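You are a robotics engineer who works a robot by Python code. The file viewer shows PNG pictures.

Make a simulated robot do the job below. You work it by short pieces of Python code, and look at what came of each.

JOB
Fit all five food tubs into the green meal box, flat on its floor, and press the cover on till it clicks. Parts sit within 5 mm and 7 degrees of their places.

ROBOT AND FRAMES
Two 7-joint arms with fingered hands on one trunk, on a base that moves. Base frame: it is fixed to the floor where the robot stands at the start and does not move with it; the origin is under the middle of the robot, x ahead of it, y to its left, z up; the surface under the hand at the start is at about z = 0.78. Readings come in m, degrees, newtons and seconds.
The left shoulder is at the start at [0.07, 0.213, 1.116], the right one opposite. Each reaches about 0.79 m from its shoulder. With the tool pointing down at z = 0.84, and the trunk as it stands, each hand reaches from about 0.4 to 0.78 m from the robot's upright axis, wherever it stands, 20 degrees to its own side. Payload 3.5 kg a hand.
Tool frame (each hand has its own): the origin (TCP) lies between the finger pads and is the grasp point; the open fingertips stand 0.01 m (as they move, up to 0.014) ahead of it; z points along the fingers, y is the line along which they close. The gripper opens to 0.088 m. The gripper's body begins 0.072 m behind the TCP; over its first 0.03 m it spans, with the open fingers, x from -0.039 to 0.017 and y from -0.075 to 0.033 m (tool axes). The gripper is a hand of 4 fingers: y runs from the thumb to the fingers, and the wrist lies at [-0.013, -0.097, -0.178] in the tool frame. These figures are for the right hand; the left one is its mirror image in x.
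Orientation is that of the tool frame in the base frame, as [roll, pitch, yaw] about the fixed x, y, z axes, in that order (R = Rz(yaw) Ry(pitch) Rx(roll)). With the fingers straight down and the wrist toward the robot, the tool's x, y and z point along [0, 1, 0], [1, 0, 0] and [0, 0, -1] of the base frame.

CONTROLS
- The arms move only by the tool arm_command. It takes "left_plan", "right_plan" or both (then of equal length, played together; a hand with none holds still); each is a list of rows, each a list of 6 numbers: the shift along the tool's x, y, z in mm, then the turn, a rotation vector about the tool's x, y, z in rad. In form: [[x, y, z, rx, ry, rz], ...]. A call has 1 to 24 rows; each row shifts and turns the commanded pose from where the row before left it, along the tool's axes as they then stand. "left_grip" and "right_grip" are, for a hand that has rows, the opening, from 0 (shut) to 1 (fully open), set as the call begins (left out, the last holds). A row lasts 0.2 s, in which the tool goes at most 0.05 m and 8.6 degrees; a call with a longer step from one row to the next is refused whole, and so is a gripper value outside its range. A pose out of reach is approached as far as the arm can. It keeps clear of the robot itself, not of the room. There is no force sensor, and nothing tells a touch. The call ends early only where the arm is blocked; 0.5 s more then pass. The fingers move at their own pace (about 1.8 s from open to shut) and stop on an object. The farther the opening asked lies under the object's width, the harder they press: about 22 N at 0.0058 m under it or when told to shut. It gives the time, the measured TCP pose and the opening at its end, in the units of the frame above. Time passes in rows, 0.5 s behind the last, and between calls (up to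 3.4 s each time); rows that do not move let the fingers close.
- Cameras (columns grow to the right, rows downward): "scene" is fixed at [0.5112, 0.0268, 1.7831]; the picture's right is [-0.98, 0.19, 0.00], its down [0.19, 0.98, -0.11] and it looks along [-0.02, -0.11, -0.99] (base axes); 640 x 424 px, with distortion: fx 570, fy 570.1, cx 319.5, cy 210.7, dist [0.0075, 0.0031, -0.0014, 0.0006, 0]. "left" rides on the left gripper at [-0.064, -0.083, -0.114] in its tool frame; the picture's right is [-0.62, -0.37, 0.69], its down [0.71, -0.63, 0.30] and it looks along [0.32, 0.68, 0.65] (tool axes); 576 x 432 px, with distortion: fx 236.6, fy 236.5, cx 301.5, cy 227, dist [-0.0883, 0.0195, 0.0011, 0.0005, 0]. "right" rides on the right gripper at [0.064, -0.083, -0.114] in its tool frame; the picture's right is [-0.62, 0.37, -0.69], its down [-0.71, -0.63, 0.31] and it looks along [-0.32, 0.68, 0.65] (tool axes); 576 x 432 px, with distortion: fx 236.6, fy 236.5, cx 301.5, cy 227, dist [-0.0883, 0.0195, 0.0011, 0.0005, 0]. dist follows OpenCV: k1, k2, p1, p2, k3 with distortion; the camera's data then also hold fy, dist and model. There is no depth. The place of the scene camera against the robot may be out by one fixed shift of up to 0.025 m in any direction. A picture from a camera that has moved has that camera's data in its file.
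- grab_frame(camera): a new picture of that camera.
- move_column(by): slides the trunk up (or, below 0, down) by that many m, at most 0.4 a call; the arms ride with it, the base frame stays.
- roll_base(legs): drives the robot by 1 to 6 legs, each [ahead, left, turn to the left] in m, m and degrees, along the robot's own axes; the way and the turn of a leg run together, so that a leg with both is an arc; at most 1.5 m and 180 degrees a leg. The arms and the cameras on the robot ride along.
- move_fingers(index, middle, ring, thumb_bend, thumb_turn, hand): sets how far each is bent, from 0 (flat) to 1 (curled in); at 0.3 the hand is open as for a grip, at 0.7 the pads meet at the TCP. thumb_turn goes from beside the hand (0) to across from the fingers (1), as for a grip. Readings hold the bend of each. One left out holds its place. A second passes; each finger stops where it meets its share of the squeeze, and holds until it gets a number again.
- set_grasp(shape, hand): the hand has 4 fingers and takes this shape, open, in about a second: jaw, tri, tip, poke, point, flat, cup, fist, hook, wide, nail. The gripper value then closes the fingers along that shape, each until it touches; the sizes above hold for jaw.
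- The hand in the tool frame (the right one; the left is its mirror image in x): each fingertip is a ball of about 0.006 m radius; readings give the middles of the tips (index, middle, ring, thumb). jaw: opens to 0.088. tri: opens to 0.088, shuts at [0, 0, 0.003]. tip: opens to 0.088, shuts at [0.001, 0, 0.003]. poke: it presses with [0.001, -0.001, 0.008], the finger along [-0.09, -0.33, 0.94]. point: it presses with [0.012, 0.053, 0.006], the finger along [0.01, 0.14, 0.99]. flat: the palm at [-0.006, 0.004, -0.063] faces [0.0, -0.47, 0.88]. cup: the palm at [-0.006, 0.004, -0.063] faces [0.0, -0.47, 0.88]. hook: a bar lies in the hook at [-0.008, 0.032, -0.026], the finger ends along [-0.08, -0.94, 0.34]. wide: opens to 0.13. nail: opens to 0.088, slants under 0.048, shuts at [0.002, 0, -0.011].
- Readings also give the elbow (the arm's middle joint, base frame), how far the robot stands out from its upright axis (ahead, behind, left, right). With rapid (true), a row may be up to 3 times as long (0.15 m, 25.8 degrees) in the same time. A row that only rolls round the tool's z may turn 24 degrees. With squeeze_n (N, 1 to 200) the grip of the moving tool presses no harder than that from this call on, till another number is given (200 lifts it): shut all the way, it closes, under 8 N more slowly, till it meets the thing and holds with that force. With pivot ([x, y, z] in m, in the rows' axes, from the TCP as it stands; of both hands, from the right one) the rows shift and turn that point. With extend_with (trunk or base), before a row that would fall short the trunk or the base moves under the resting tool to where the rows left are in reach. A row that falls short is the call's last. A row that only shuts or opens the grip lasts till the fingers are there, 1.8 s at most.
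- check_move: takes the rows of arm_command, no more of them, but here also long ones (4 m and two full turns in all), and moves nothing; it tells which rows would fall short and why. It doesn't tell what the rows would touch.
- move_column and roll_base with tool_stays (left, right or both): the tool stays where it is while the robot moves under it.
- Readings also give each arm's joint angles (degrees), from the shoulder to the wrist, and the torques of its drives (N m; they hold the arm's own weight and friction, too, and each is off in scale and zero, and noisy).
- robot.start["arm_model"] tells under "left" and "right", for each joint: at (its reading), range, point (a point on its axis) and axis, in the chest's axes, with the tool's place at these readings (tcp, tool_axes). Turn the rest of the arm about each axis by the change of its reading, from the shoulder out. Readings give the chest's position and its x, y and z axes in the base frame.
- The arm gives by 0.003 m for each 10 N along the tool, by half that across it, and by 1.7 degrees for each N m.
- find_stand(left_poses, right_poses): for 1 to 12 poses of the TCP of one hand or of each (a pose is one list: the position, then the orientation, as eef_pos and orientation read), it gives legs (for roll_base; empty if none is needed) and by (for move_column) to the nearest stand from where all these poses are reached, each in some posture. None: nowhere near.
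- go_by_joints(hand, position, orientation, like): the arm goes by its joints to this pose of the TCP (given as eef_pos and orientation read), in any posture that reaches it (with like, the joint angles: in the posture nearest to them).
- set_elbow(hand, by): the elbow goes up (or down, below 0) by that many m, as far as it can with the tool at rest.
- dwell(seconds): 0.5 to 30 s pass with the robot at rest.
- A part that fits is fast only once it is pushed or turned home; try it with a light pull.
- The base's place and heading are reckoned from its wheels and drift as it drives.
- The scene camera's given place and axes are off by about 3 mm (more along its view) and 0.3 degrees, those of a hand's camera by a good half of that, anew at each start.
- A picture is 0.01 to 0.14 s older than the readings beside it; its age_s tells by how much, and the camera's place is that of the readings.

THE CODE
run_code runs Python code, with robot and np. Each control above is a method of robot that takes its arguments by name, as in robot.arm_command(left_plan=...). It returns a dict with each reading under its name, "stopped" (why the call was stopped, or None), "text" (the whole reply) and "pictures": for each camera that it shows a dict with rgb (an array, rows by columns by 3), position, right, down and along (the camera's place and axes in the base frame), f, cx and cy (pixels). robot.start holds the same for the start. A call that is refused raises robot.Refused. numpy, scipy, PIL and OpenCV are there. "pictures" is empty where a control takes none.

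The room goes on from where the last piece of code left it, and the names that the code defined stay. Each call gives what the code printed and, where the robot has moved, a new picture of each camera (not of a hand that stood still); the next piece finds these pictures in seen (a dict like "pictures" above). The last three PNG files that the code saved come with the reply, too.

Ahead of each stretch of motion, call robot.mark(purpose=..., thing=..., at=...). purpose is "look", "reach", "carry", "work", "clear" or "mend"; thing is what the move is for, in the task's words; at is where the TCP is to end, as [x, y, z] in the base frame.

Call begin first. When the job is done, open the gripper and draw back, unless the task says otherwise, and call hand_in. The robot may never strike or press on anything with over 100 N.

Request:
begin()

```text
The code runs in /workdir/runs/start0.
time: 0.0
left_eef_pos: [0.4872, 0.1186, 1.1124]
left_orientation: [-179.9, 0.0, 90.0]
left_gripper_width: 0.0876
left_shape: jaw
left_bend: [0.3, 0.3, 0.3, 0.3, 0.97]
left_fingertips: [[-0.0051, 0.0484, 0.0019], [0.0093, 0.05, 0.0029], [0.0226, 0.0499, -0.0009], [-0.0002, -0.0501, 0.0012]]
left_joint angles: [167.5, 12.6, 33.8, 112.3, 35.7, -22.1, 0.3]
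left_joint torques: [7.49, 1.09, 1.14, -3.79, -0.03, 0.26, 0.03]
left_elbow: [0.1568, 0.2587, 1.3949]
right_eef_pos: [0.488, -0.2365, 1.045]
right_orientation: [-179.9, 0.0, 90.0]
right_gripper_width: 0.0875
right_shape: jaw
right_bend: [0.3, 0.3, 0.3, 0.3, 0.97]
right_fingertips: [[0.005, 0.049, 0.0019], [-0.0081, 0.0499, 0.0035], [-0.0229, 0.05, -0.0002], [0.0001, -0.0504, 0.001]]
right_joint angles: [169.6, 5.9, -3.2, 121.4, 1.6, -10.8, -6.8]
right_joint torques: [9.01, -1.29, 1.04, -4.52, -0.19, 0.46, 0.09]
right_elbow: [0.1533, -0.2458, 1.4016]
trunk travel left (down, up): [-0.679, 0.161]
robot x, y, heading: [-0.0006, 0.004, 0.1]
stands out: [0.553, 0.265, 0.327, 0.295]
chest position: [0.0023, -0.0002, 1.1165]
chest axes: [[1.0, 0.0, -0.0024], [0.0, 1.0, 0.0002], [0.0024, -0.0002, 1.0]]
at 0 s; pictures: scene, right, left
```

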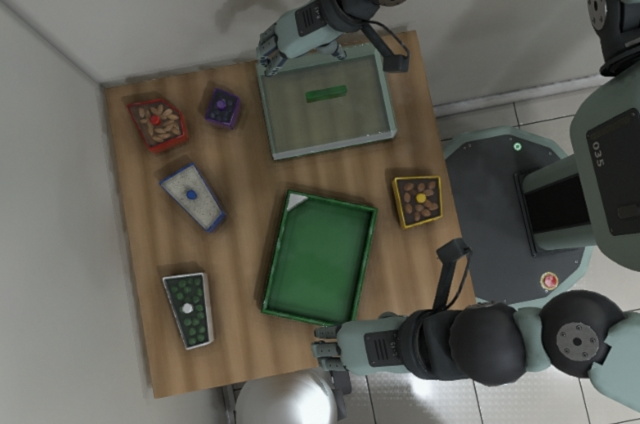

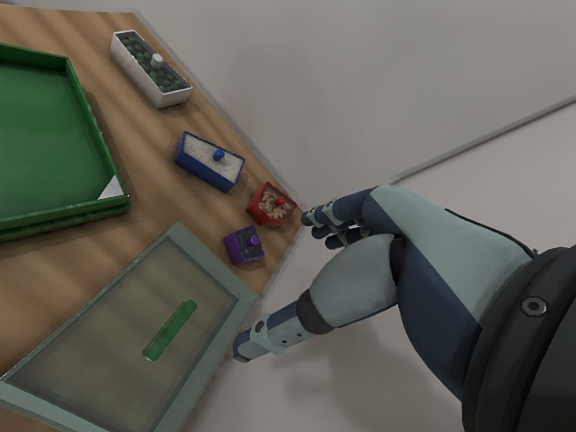

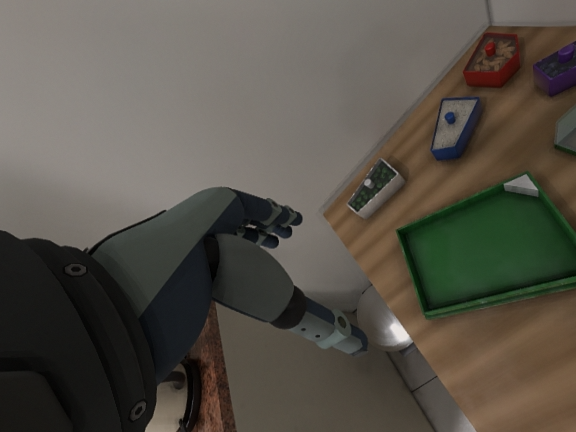

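```python
import cv2, os
from PIL import Image
print(robot.start.keys())
P = robot.start['pictures']
for k,v in P.items():
    print(k, {a:(b if a!='rgb' else b.shape) for a,b in v.items()})
print(robot.start['arm_model'])
def save(rgb,name,box=None,s=1):
    im=Image.fromarray(np.asarray(rgb).astype(np.uint8))
    if box: im=im.crop(box)
    im=im.resize((int(im.width*s),int(im.height*s)),Image.BICUBIC)
    im.save(name)
save(P['scene']['rgb'],'a.png',(100,20,480,400),3.5)
print(os.getcwd(), os.listdir('.'))
```

```text
dict_keys(['stopped', 'text', 'time', 'left_eef_pos', 'left_orientation', 'left_gripper_width', 'left_shape', 'left_bend', 'left_fingertips', 'left_joint angles', 'left_joint torques', 'left_elbow', 'right_eef_pos', 'right_orientation', 'right_gripper_width', 'right_shape', 'right_bend', 'right_fingertips', 'right_joint angles', 'right_joint torques', 'right_elbow', 'trunk travel left (down, up)', 'robot x, y, heading', 'stands out', 'chest position', 'chest axes', 'pictures', 'arm_model'])
scene {'position': array([0.5112, 0.0268, 1.7831]), 'right': array([-0.9821,  0.1883,  0.    ]), 'down': array([ 0.1872,  0.9761, -0.1102]), 'along': array([-0.0208, -0.1083, -0.9939]), 'f': 570.0, 'cx': 319.5, 'cy': 210.7, 'fy': 570.1, 'dist': array([ 0.0075,  0.0031, -0.0014,  0.0006,  0.    ]), 'model': 'radial', 'age_s': 0.028, 'rgb': (424, 640, 3)}
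right {'position': array([ 0.4044, -0.1724,  1.16  ]), 'right': array([ 0.3689, -0.621 ,  0.6915]), 'down': array([-0.6306, -0.7139, -0.3047]), 'along': array([ 0.6828, -0.3237, -0.655 ]), 'f': 236.6, 'cx': 301.5, 'cy': 227.0, 'fy': 236.5, 'dist': array([-0.0883,  0.0195,  0.0011,  0.0005,  0.    ]), 'model': 'radial', 'age_s': 0.041, 'rgb': (432, 576, 3)}
left {'position': array([0.4042, 0.0534, 1.2258]), 'right': array([-0.3684, -0.62  , -0.6927]), 'down': array([-0.6308,  0.7141, -0.3038]), 'along': array([ 0.683 ,  0.325 , -0.6541]), 'f': 236.6, 'cx': 301.5, 'cy': 227.0, 'fy': 236.5, 'dist': array([-0.0883,  0.0195,  0.0011,  0.0005,  0.    ]), 'model': 'radial', 'age_s': 0.043, 'rgb': (432, 576, 3)}
{'left': {'at': [167.51, 12.57, 33.83, 112.27, 35.72, -22.08, 0.28], 'range': [[-66.0, 170.0], [-23.0, 147.0], [-147.0, 147.0], [2.0, 144.0], [-84.0, 84.0], [-115.0, 115.0], [-172.0, 172.0]], 'point': [[0.0673, 0.1457, 0.0003], [0.0673, 0.2132, 0.0003], [0.0858, 0.2325, 0.0847], [0.1532, 0.2617, 0.2799], [0.3221, 0.1319, 0.2126], [0.3843, 0.1317, 0.1756], [0.4176, 0.1317, 0.1318]], 'axis': [[0.0, -1.0, 0.0002], [-0.9769, 0.0001, 0.2139], [-0.2088, -0.2178, -0.9534], [0.5052, 0.8107, -0.2958], [0.5105, -0.0044, 0.8599], [-0.004, -1.0, -0.0027], [-0.6048, 0.0002, 0.7964]], 'slides': [False, False, False, False, False, False, False], 'tcp': [0.4818, 0.1191, -0.0018], 'tool_axes': [[0.0, 1.0, -0.0003], [1.0, 0.0, 0.0038], [0.0038, -0.0003, -1.0]]}, 'right': {'at': [169.55, 5.86, -3.22, 121.43, 1.59, -10.79, -6.8], 'range': [[-66.0, 170.0], [-23.0, 147.0], [-147.0, 147.0], [2.0, 144.0], [-84.0, 84.0], [-115.0, 115.0], [-172.0, 172.0]], 'point': [[0.0673, -0.1451, 0.0004], [0.0673, -0.2126, 0.0004], [0.0831, -0.2216, 0.087], [0.1482, -0.2443, 0.2839], [0.3324, -0.2465, 0.1573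], [0.3861, -0.2481, 0.1089], [0.4193, -0.2481, 0.0651]], 'axis': [[0.0, -1.0, 0.0002], [0.9839, 0.0, -0.179], [0.178, -0.1019, 0.9787], [0.0735, 0.9932, 0.09], [-0.6636, 0.1161, -0.7391], [-0.0942, -0.993, -0.0714], [0.6048, -0.0001, -0.7964]], 'slides': [False, False, False, False, False, False, False], 'tcp': [0.4836, -0.2355, -0.0686], 'tool_axes': [[-0.0001, 1.0, -0.0001], [1.0, 0.0001, 0.0038], [0.0038, -0.0001, -1.0]]}}
/workdir/runs/start0 ['now.json', '.link', '.new', 'a.png', '.mark', '.shown', 'printed.txt', 'pics']
at 0 s; pictures: a.png
```

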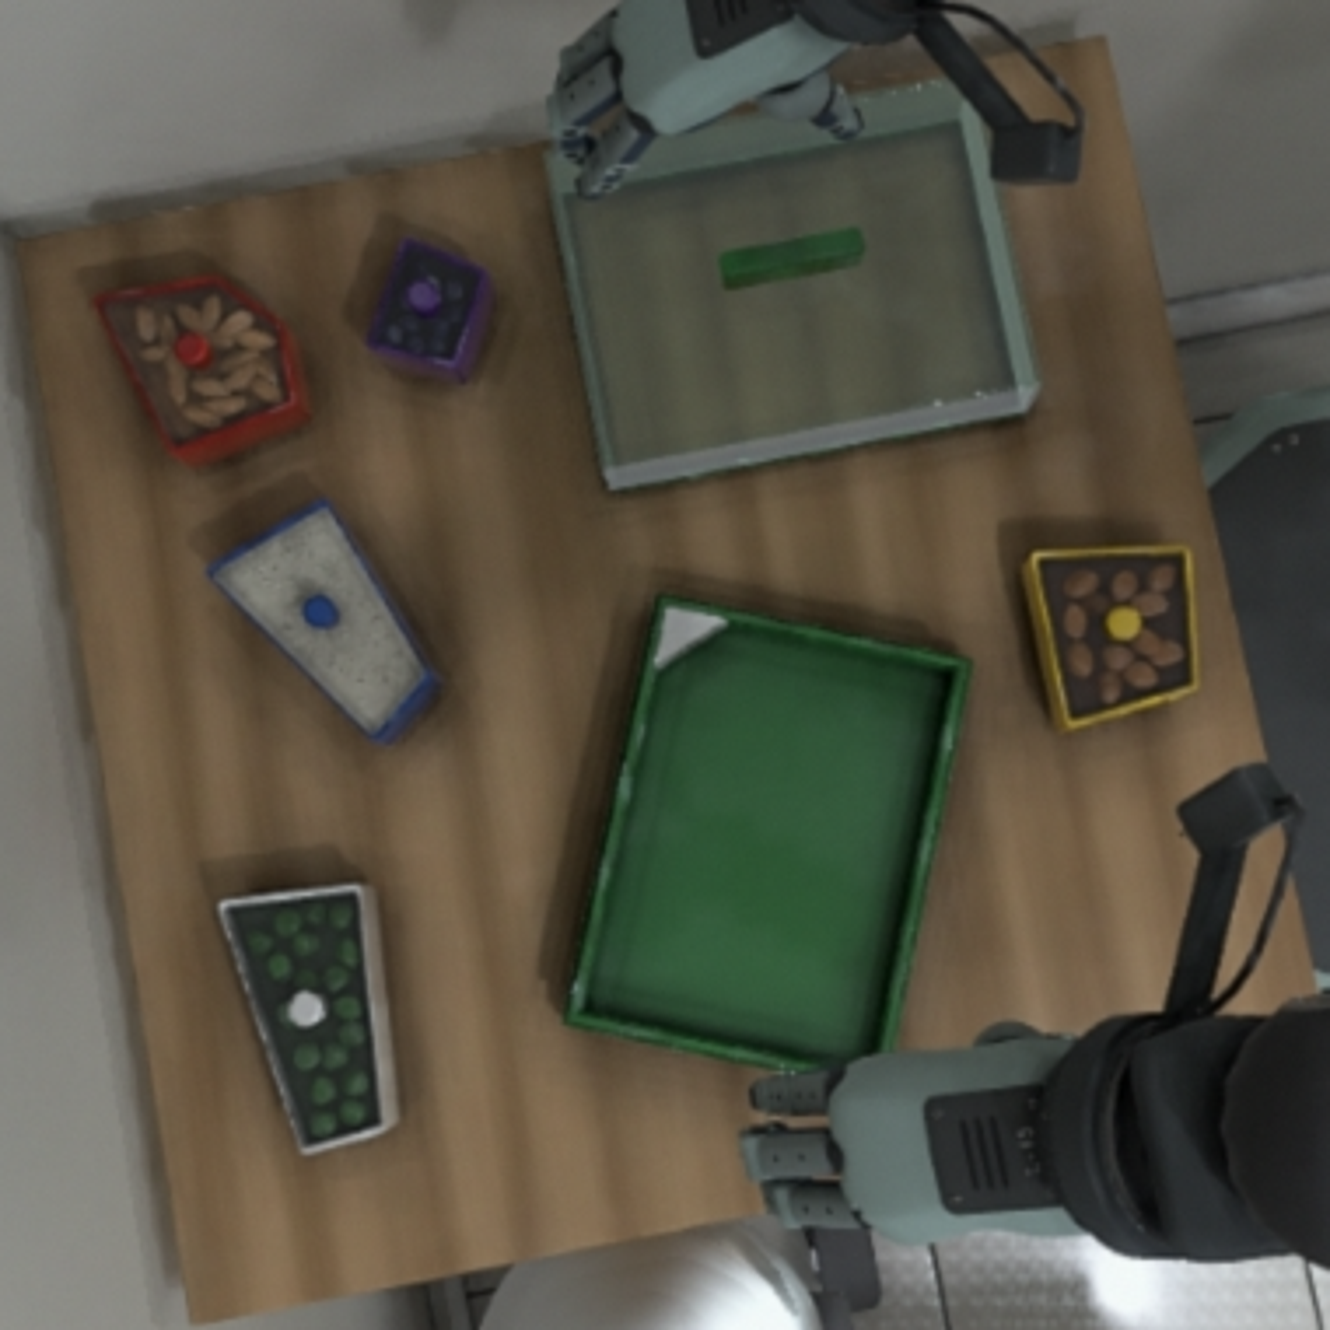

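```python
r=robot.grab_frame(camera='scene')
print(r.keys(), r['text'][:300])
def avg(cam,n=8):
    ims=[];c=None
    for i in range(n):
        r=robot.grab_frame(camera=cam); c=r['pictures'][cam]; ims.append(c['rgb'].astype(np.float32))
    c=dict(c); c['rgb']=np.mean(ims,0); c['sd']=np.std(ims,0).mean()
    return c
S0=avg('scene');R0=avg('right');L0=avg('left')
print(S0['sd'],R0['sd'],L0['sd'])
def save(rgb,name,box=None,s=1,g=1.0):
    a=np.asarray(rgb).astype(np.float32)
    if box: a=a[box[1]:box[3],box[0]:box[2]]
    a=cv2.resize(a,None,fx=s,fy=s,interpolation=cv2.INTER_CUBIC)
    a=255*(np.clip(a,0,255)/255)**g
    Image.fromarray(a.astype(np.uint8)).save(name)
save(R0['rgb'],'a.png',(0,0,330,432),3.5,0.8)
save(L0['rgb'],'b.png',(320,0,576,340),4,0.8)
```

```text
dict_keys(['stopped', 'text', 'taken', 'pictures']) taken
0.69093084 3.9911206 3.199145
at 0 s; pictures: a.png, b.png
```

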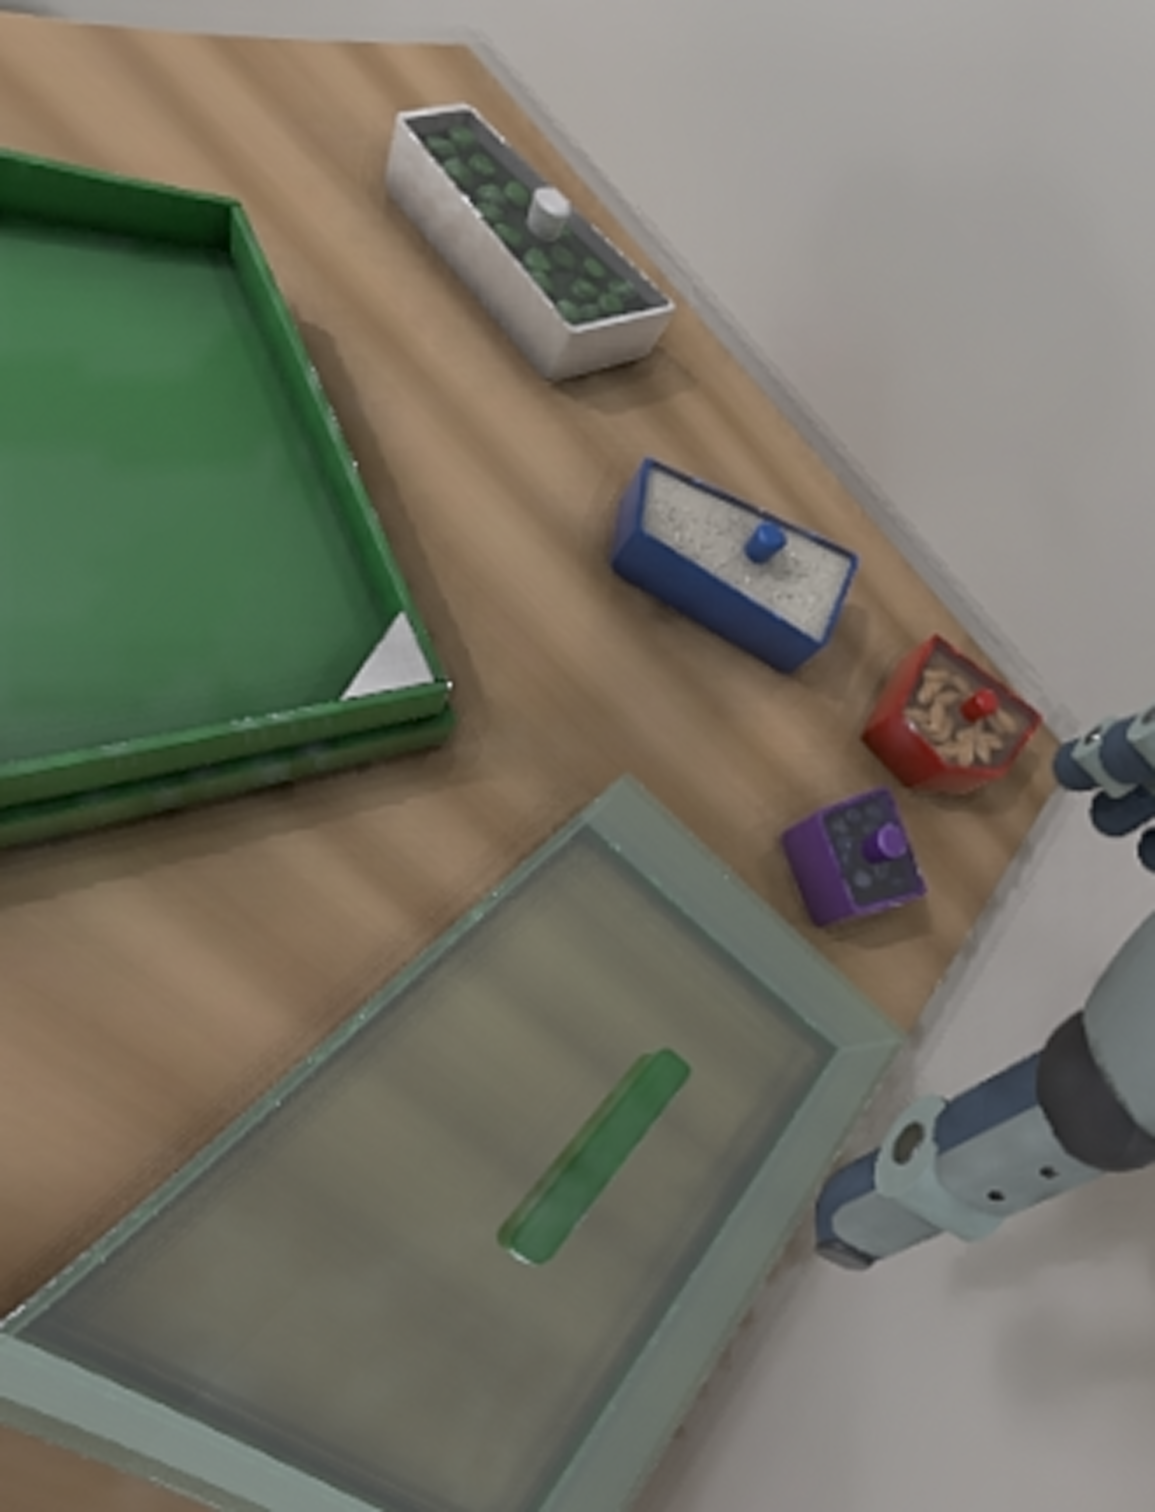

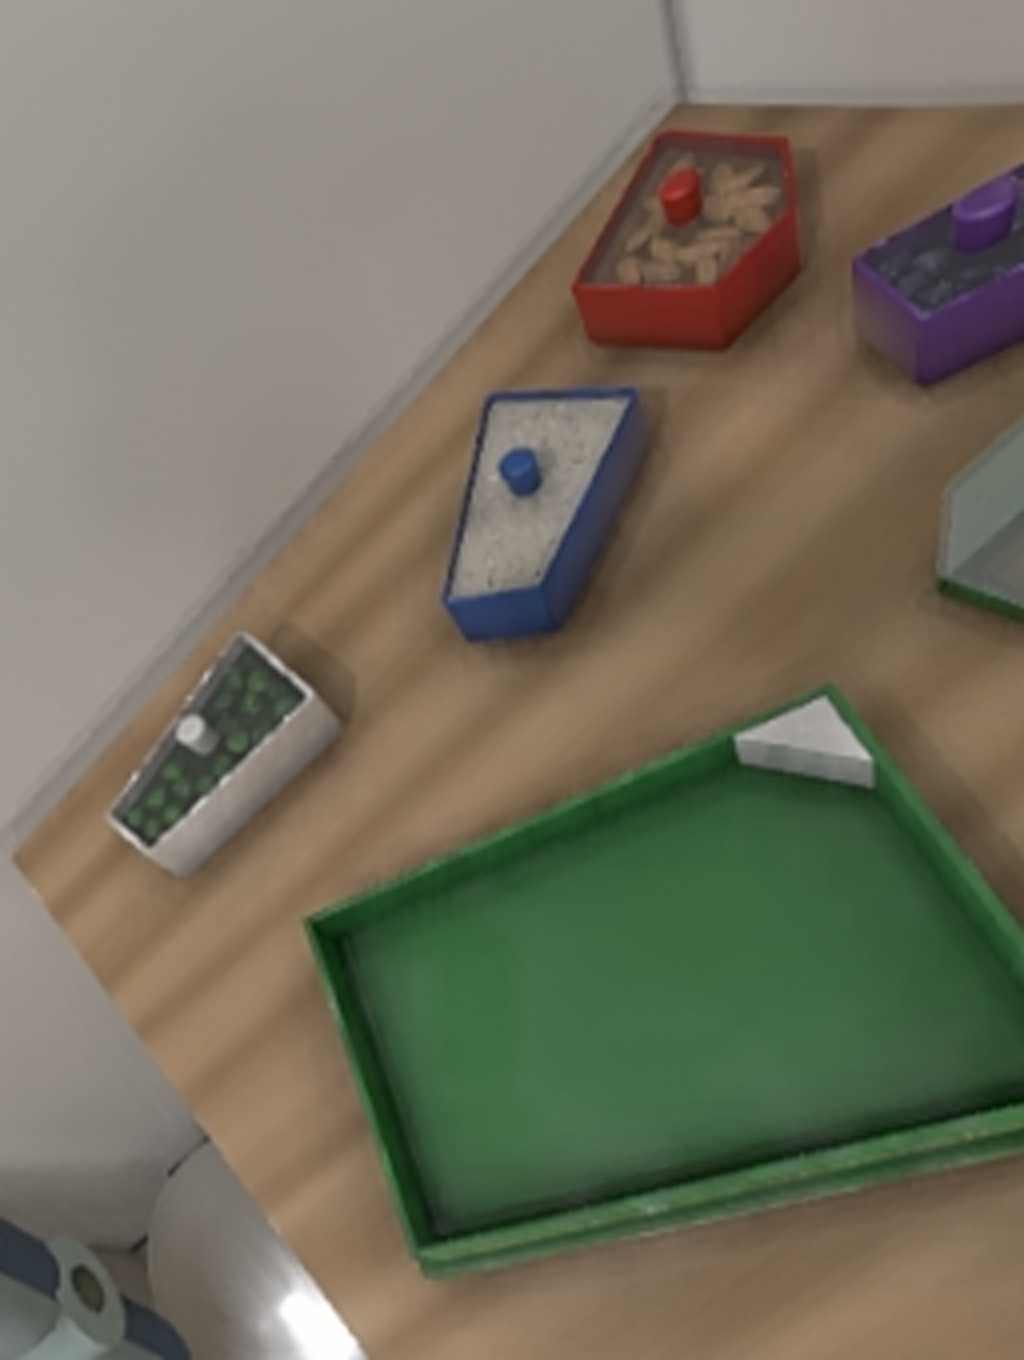

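```python
from scipy.spatial.transform import Rotation as Rot
from scipy.optimize import least_squares
from PIL import ImageDraw
def K(c): return np.array([[c['f'],0,c['cx']],[0,c['fy'],c['cy']],[0,0,1.]])
def Rc(c):
    M=np.array([c['right'],c['down'],c['along']],float)
    u,s,vt=np.linalg.svd(M); return u@vt
def proj(c,P):
    P=np.atleast_2d(np.asarray(P,float))
    q=(P-c['position'])@Rc(c).T
    x=q[:,0]/q[:,2];y=q[:,1]/q[:,2]
    k1,k2,p1,p2,k3=c['dist']; r2=x*x+y*y; d=1+k1*r2+k2*r2**2+k3*r2**3
    xd=x*d+2*p1*x*y+p2*(r2+2*x*x); yd=y*d+p1*(r2+2*y*y)+2*p2*x*y
    return np.stack([c['f']*xd+c['cx'],c['fy']*yd+c['cy']],1)
def ray(c,uv):
    uv=np.atleast_2d(np.asarray(uv,float))
    n=cv2.undistortPointsIter(uv.reshape(-1,1,2),K(c),np.asarray(c['dist'],float),None,None,(cv2.TERM_CRITERIA_COUNT|cv2.TERM_CRITERIA_EPS,100,1e-10)).reshape(-1,2)
    d=np.c_[n,np.ones(len(n))]@Rc(c)
    return d/np.linalg.norm(d,axis=1,keepdims=True)
def atz(c,uv,z):
    d=ray(c,uv); t=(z-c['position'][2])/d[:,2]
    return c['position']+d*t[:,None]
def zoom(c,box,s,g=0.8,pts=None,lines=None,step=10):
    a=np.asarray(c['rgb']).astype(np.float32)[box[1]:box[3],box[0]:box[2]]
    a=cv2.resize(a,None,fx=s,fy=s,interpolation=cv2.INTER_CUBIC)
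    a=255*(np.clip(a,0,255)/255)**g
    im=Image.fromarray(a.astype(np.uint8)); d=ImageDraw.Draw(im)
    f=lambda u,v:((u-box[0]+.5)*s-.5,(v-box[1]+.5)*s-.5)
    for u in range((box[0]//step+1)*step,box[2],step):
        x,_=f(u,0); d.line([(x,0),(x,8)],fill='yellow'); d.text((x+2,8),str(u),fill='yellow')
    for v in range((box[1]//step+1)*step,box[3],step):
        _,y=f(0,v); d.line([(0,y),(8,y)],fill='yellow'); d.text((10,y-5),str(v),fill='yellow')
    if pts is not None:
        for p in pts:
            x,y=f(*p); d.line([(x-4,y),(x+4,y)],fill='cyan'); d.line([(x,y-4),(x,y+4)],fill='cyan')
    if lines is not None:
        for l in lines:
            col='cyan'
            if isinstance(l,tuple): l,col=l
            d.line([f(*p) for p in l],fill=col,width=1)
    return im
zoom(S0,(120,80,250,240),8).save('a.png')
zoom(S0,(250,180,390,335),8).save('b.png')
im=Image.new('RGB',(1400,900)); im.paste(zoom(S0,(150,265,225,355),10),(0,0)); im.paste(zoom(S0,(385,165,450,235),10),(750,0)); im.save('c.png')
```

```text
at 0 s; pictures: a.png, b.png, c.png
```

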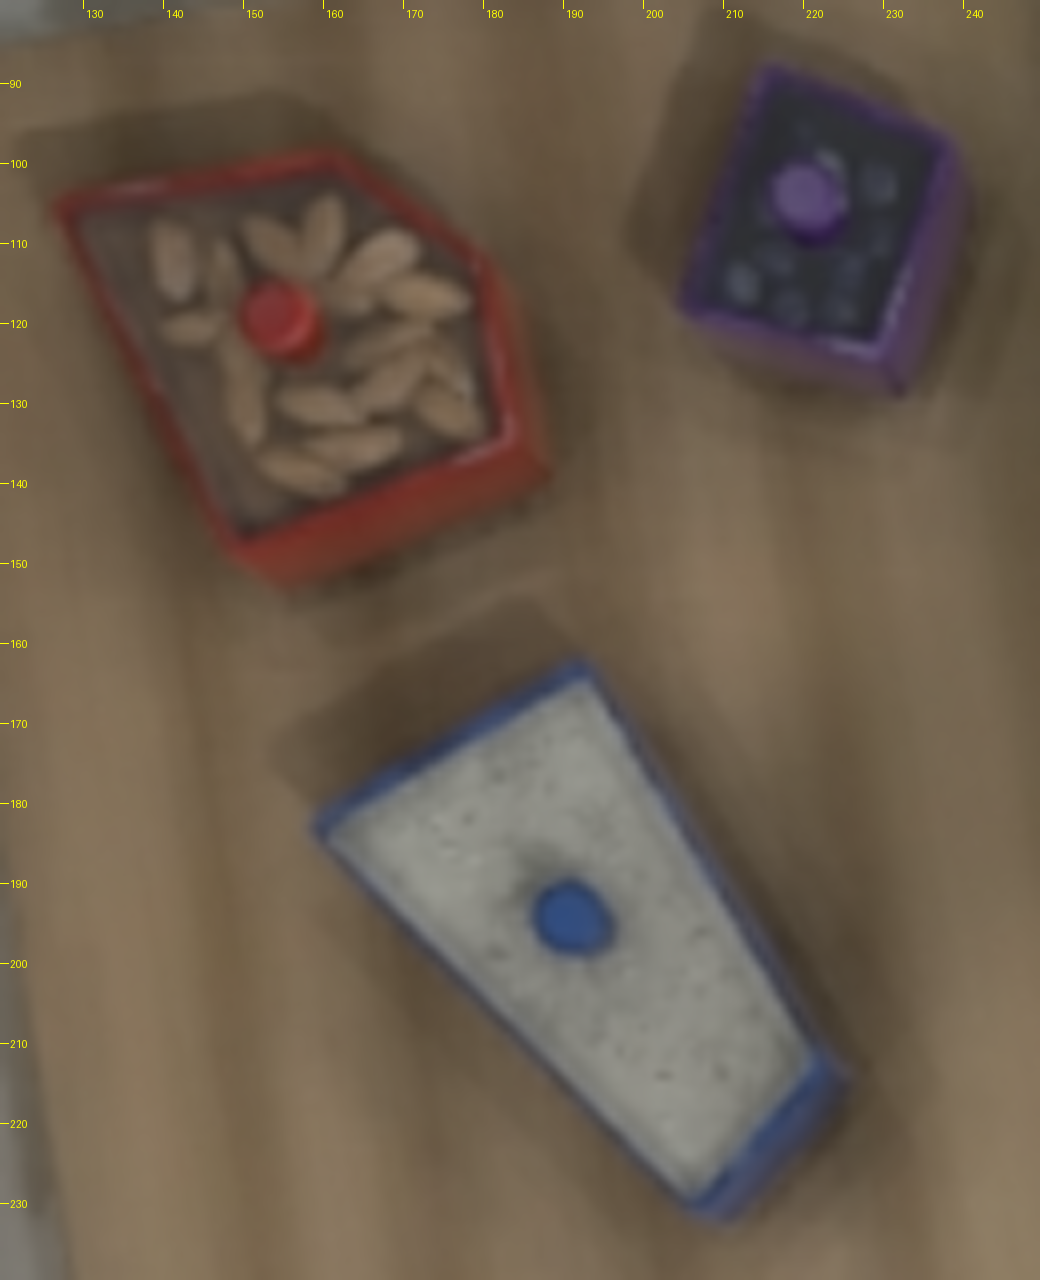

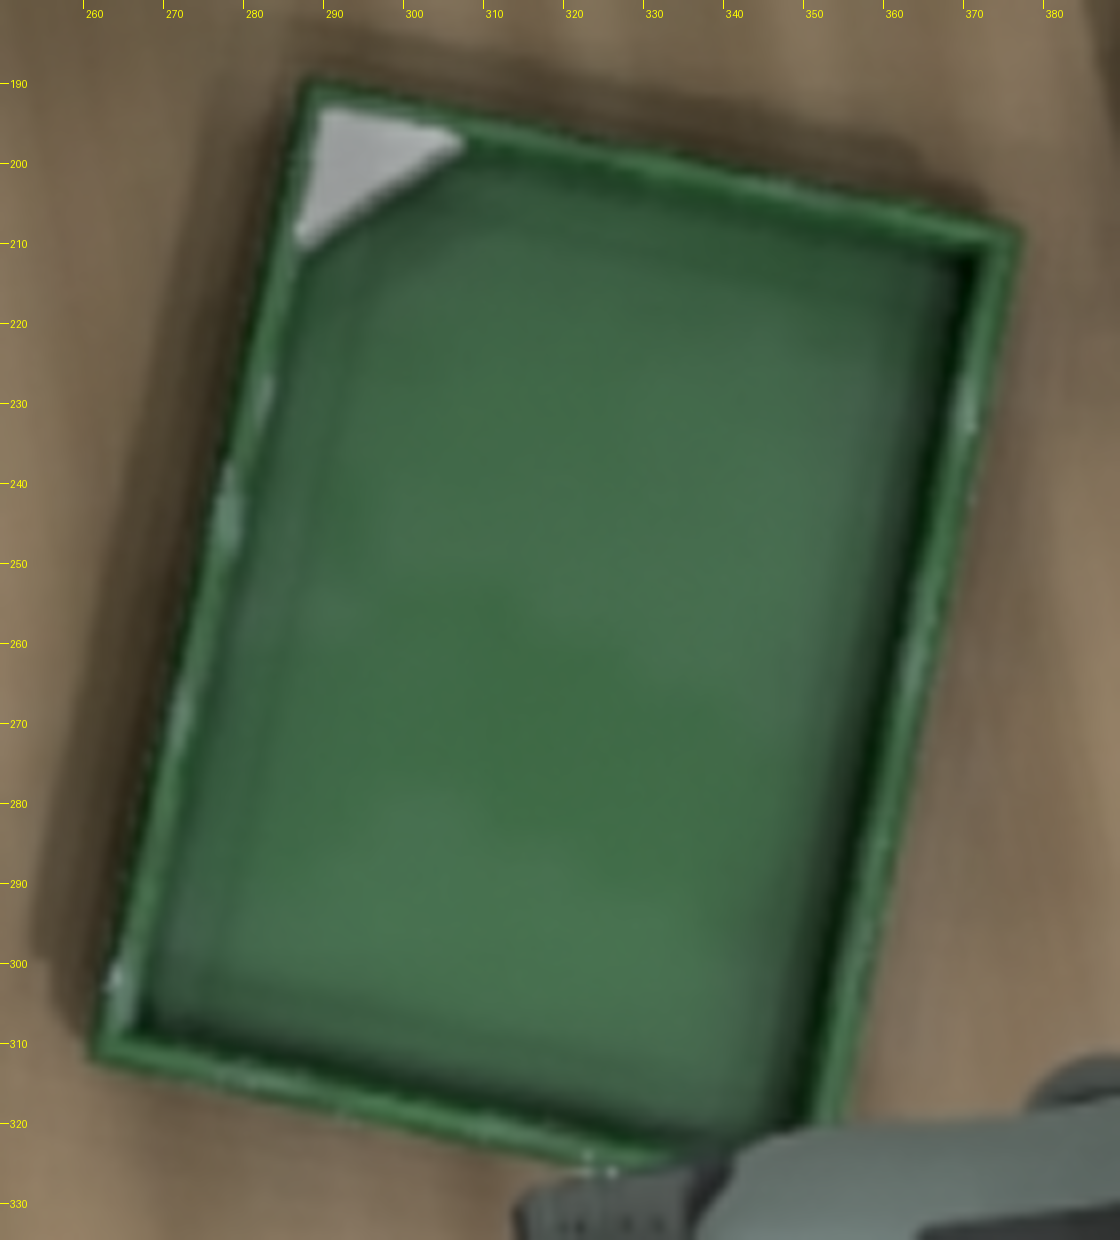

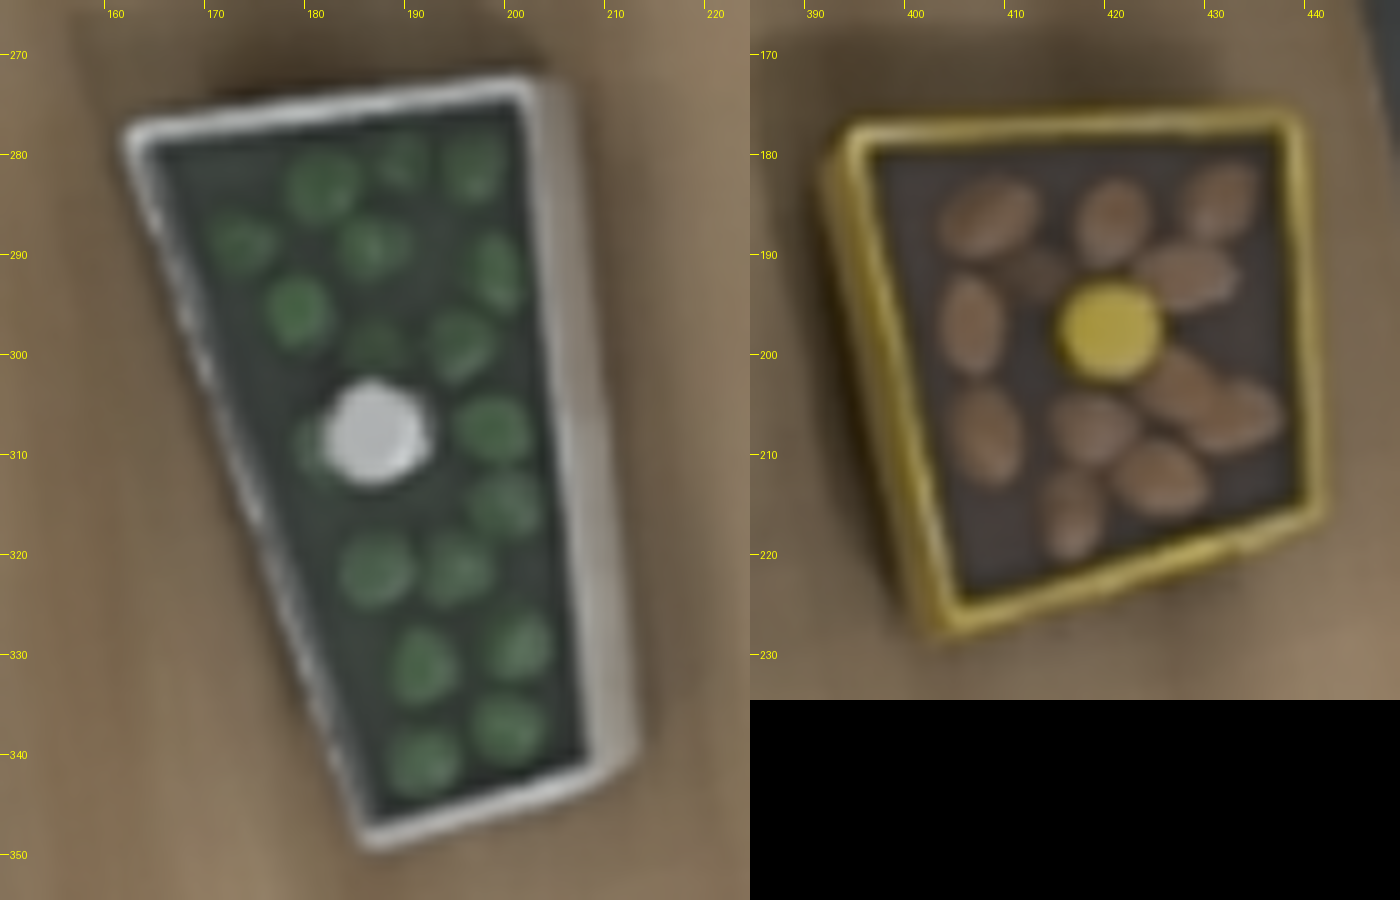

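```python
im=Image.new('RGB',(1500,1300)); im.paste(zoom(R0,(100,20,205,120),7),(0,0)); im.paste(zoom(R0,(165,120,305,275),6),(650,350)); im.paste(zoom(R0,(50,160,150,240),6),(0,800)); im.save('a.png')
zoom(L0,(420,20,576,200),8).save('b.png')
zoom(L0,(335,150,576,330),6).save('c.png')
```

```text
at 0 s; pictures: a.png, b.png, c.png
```

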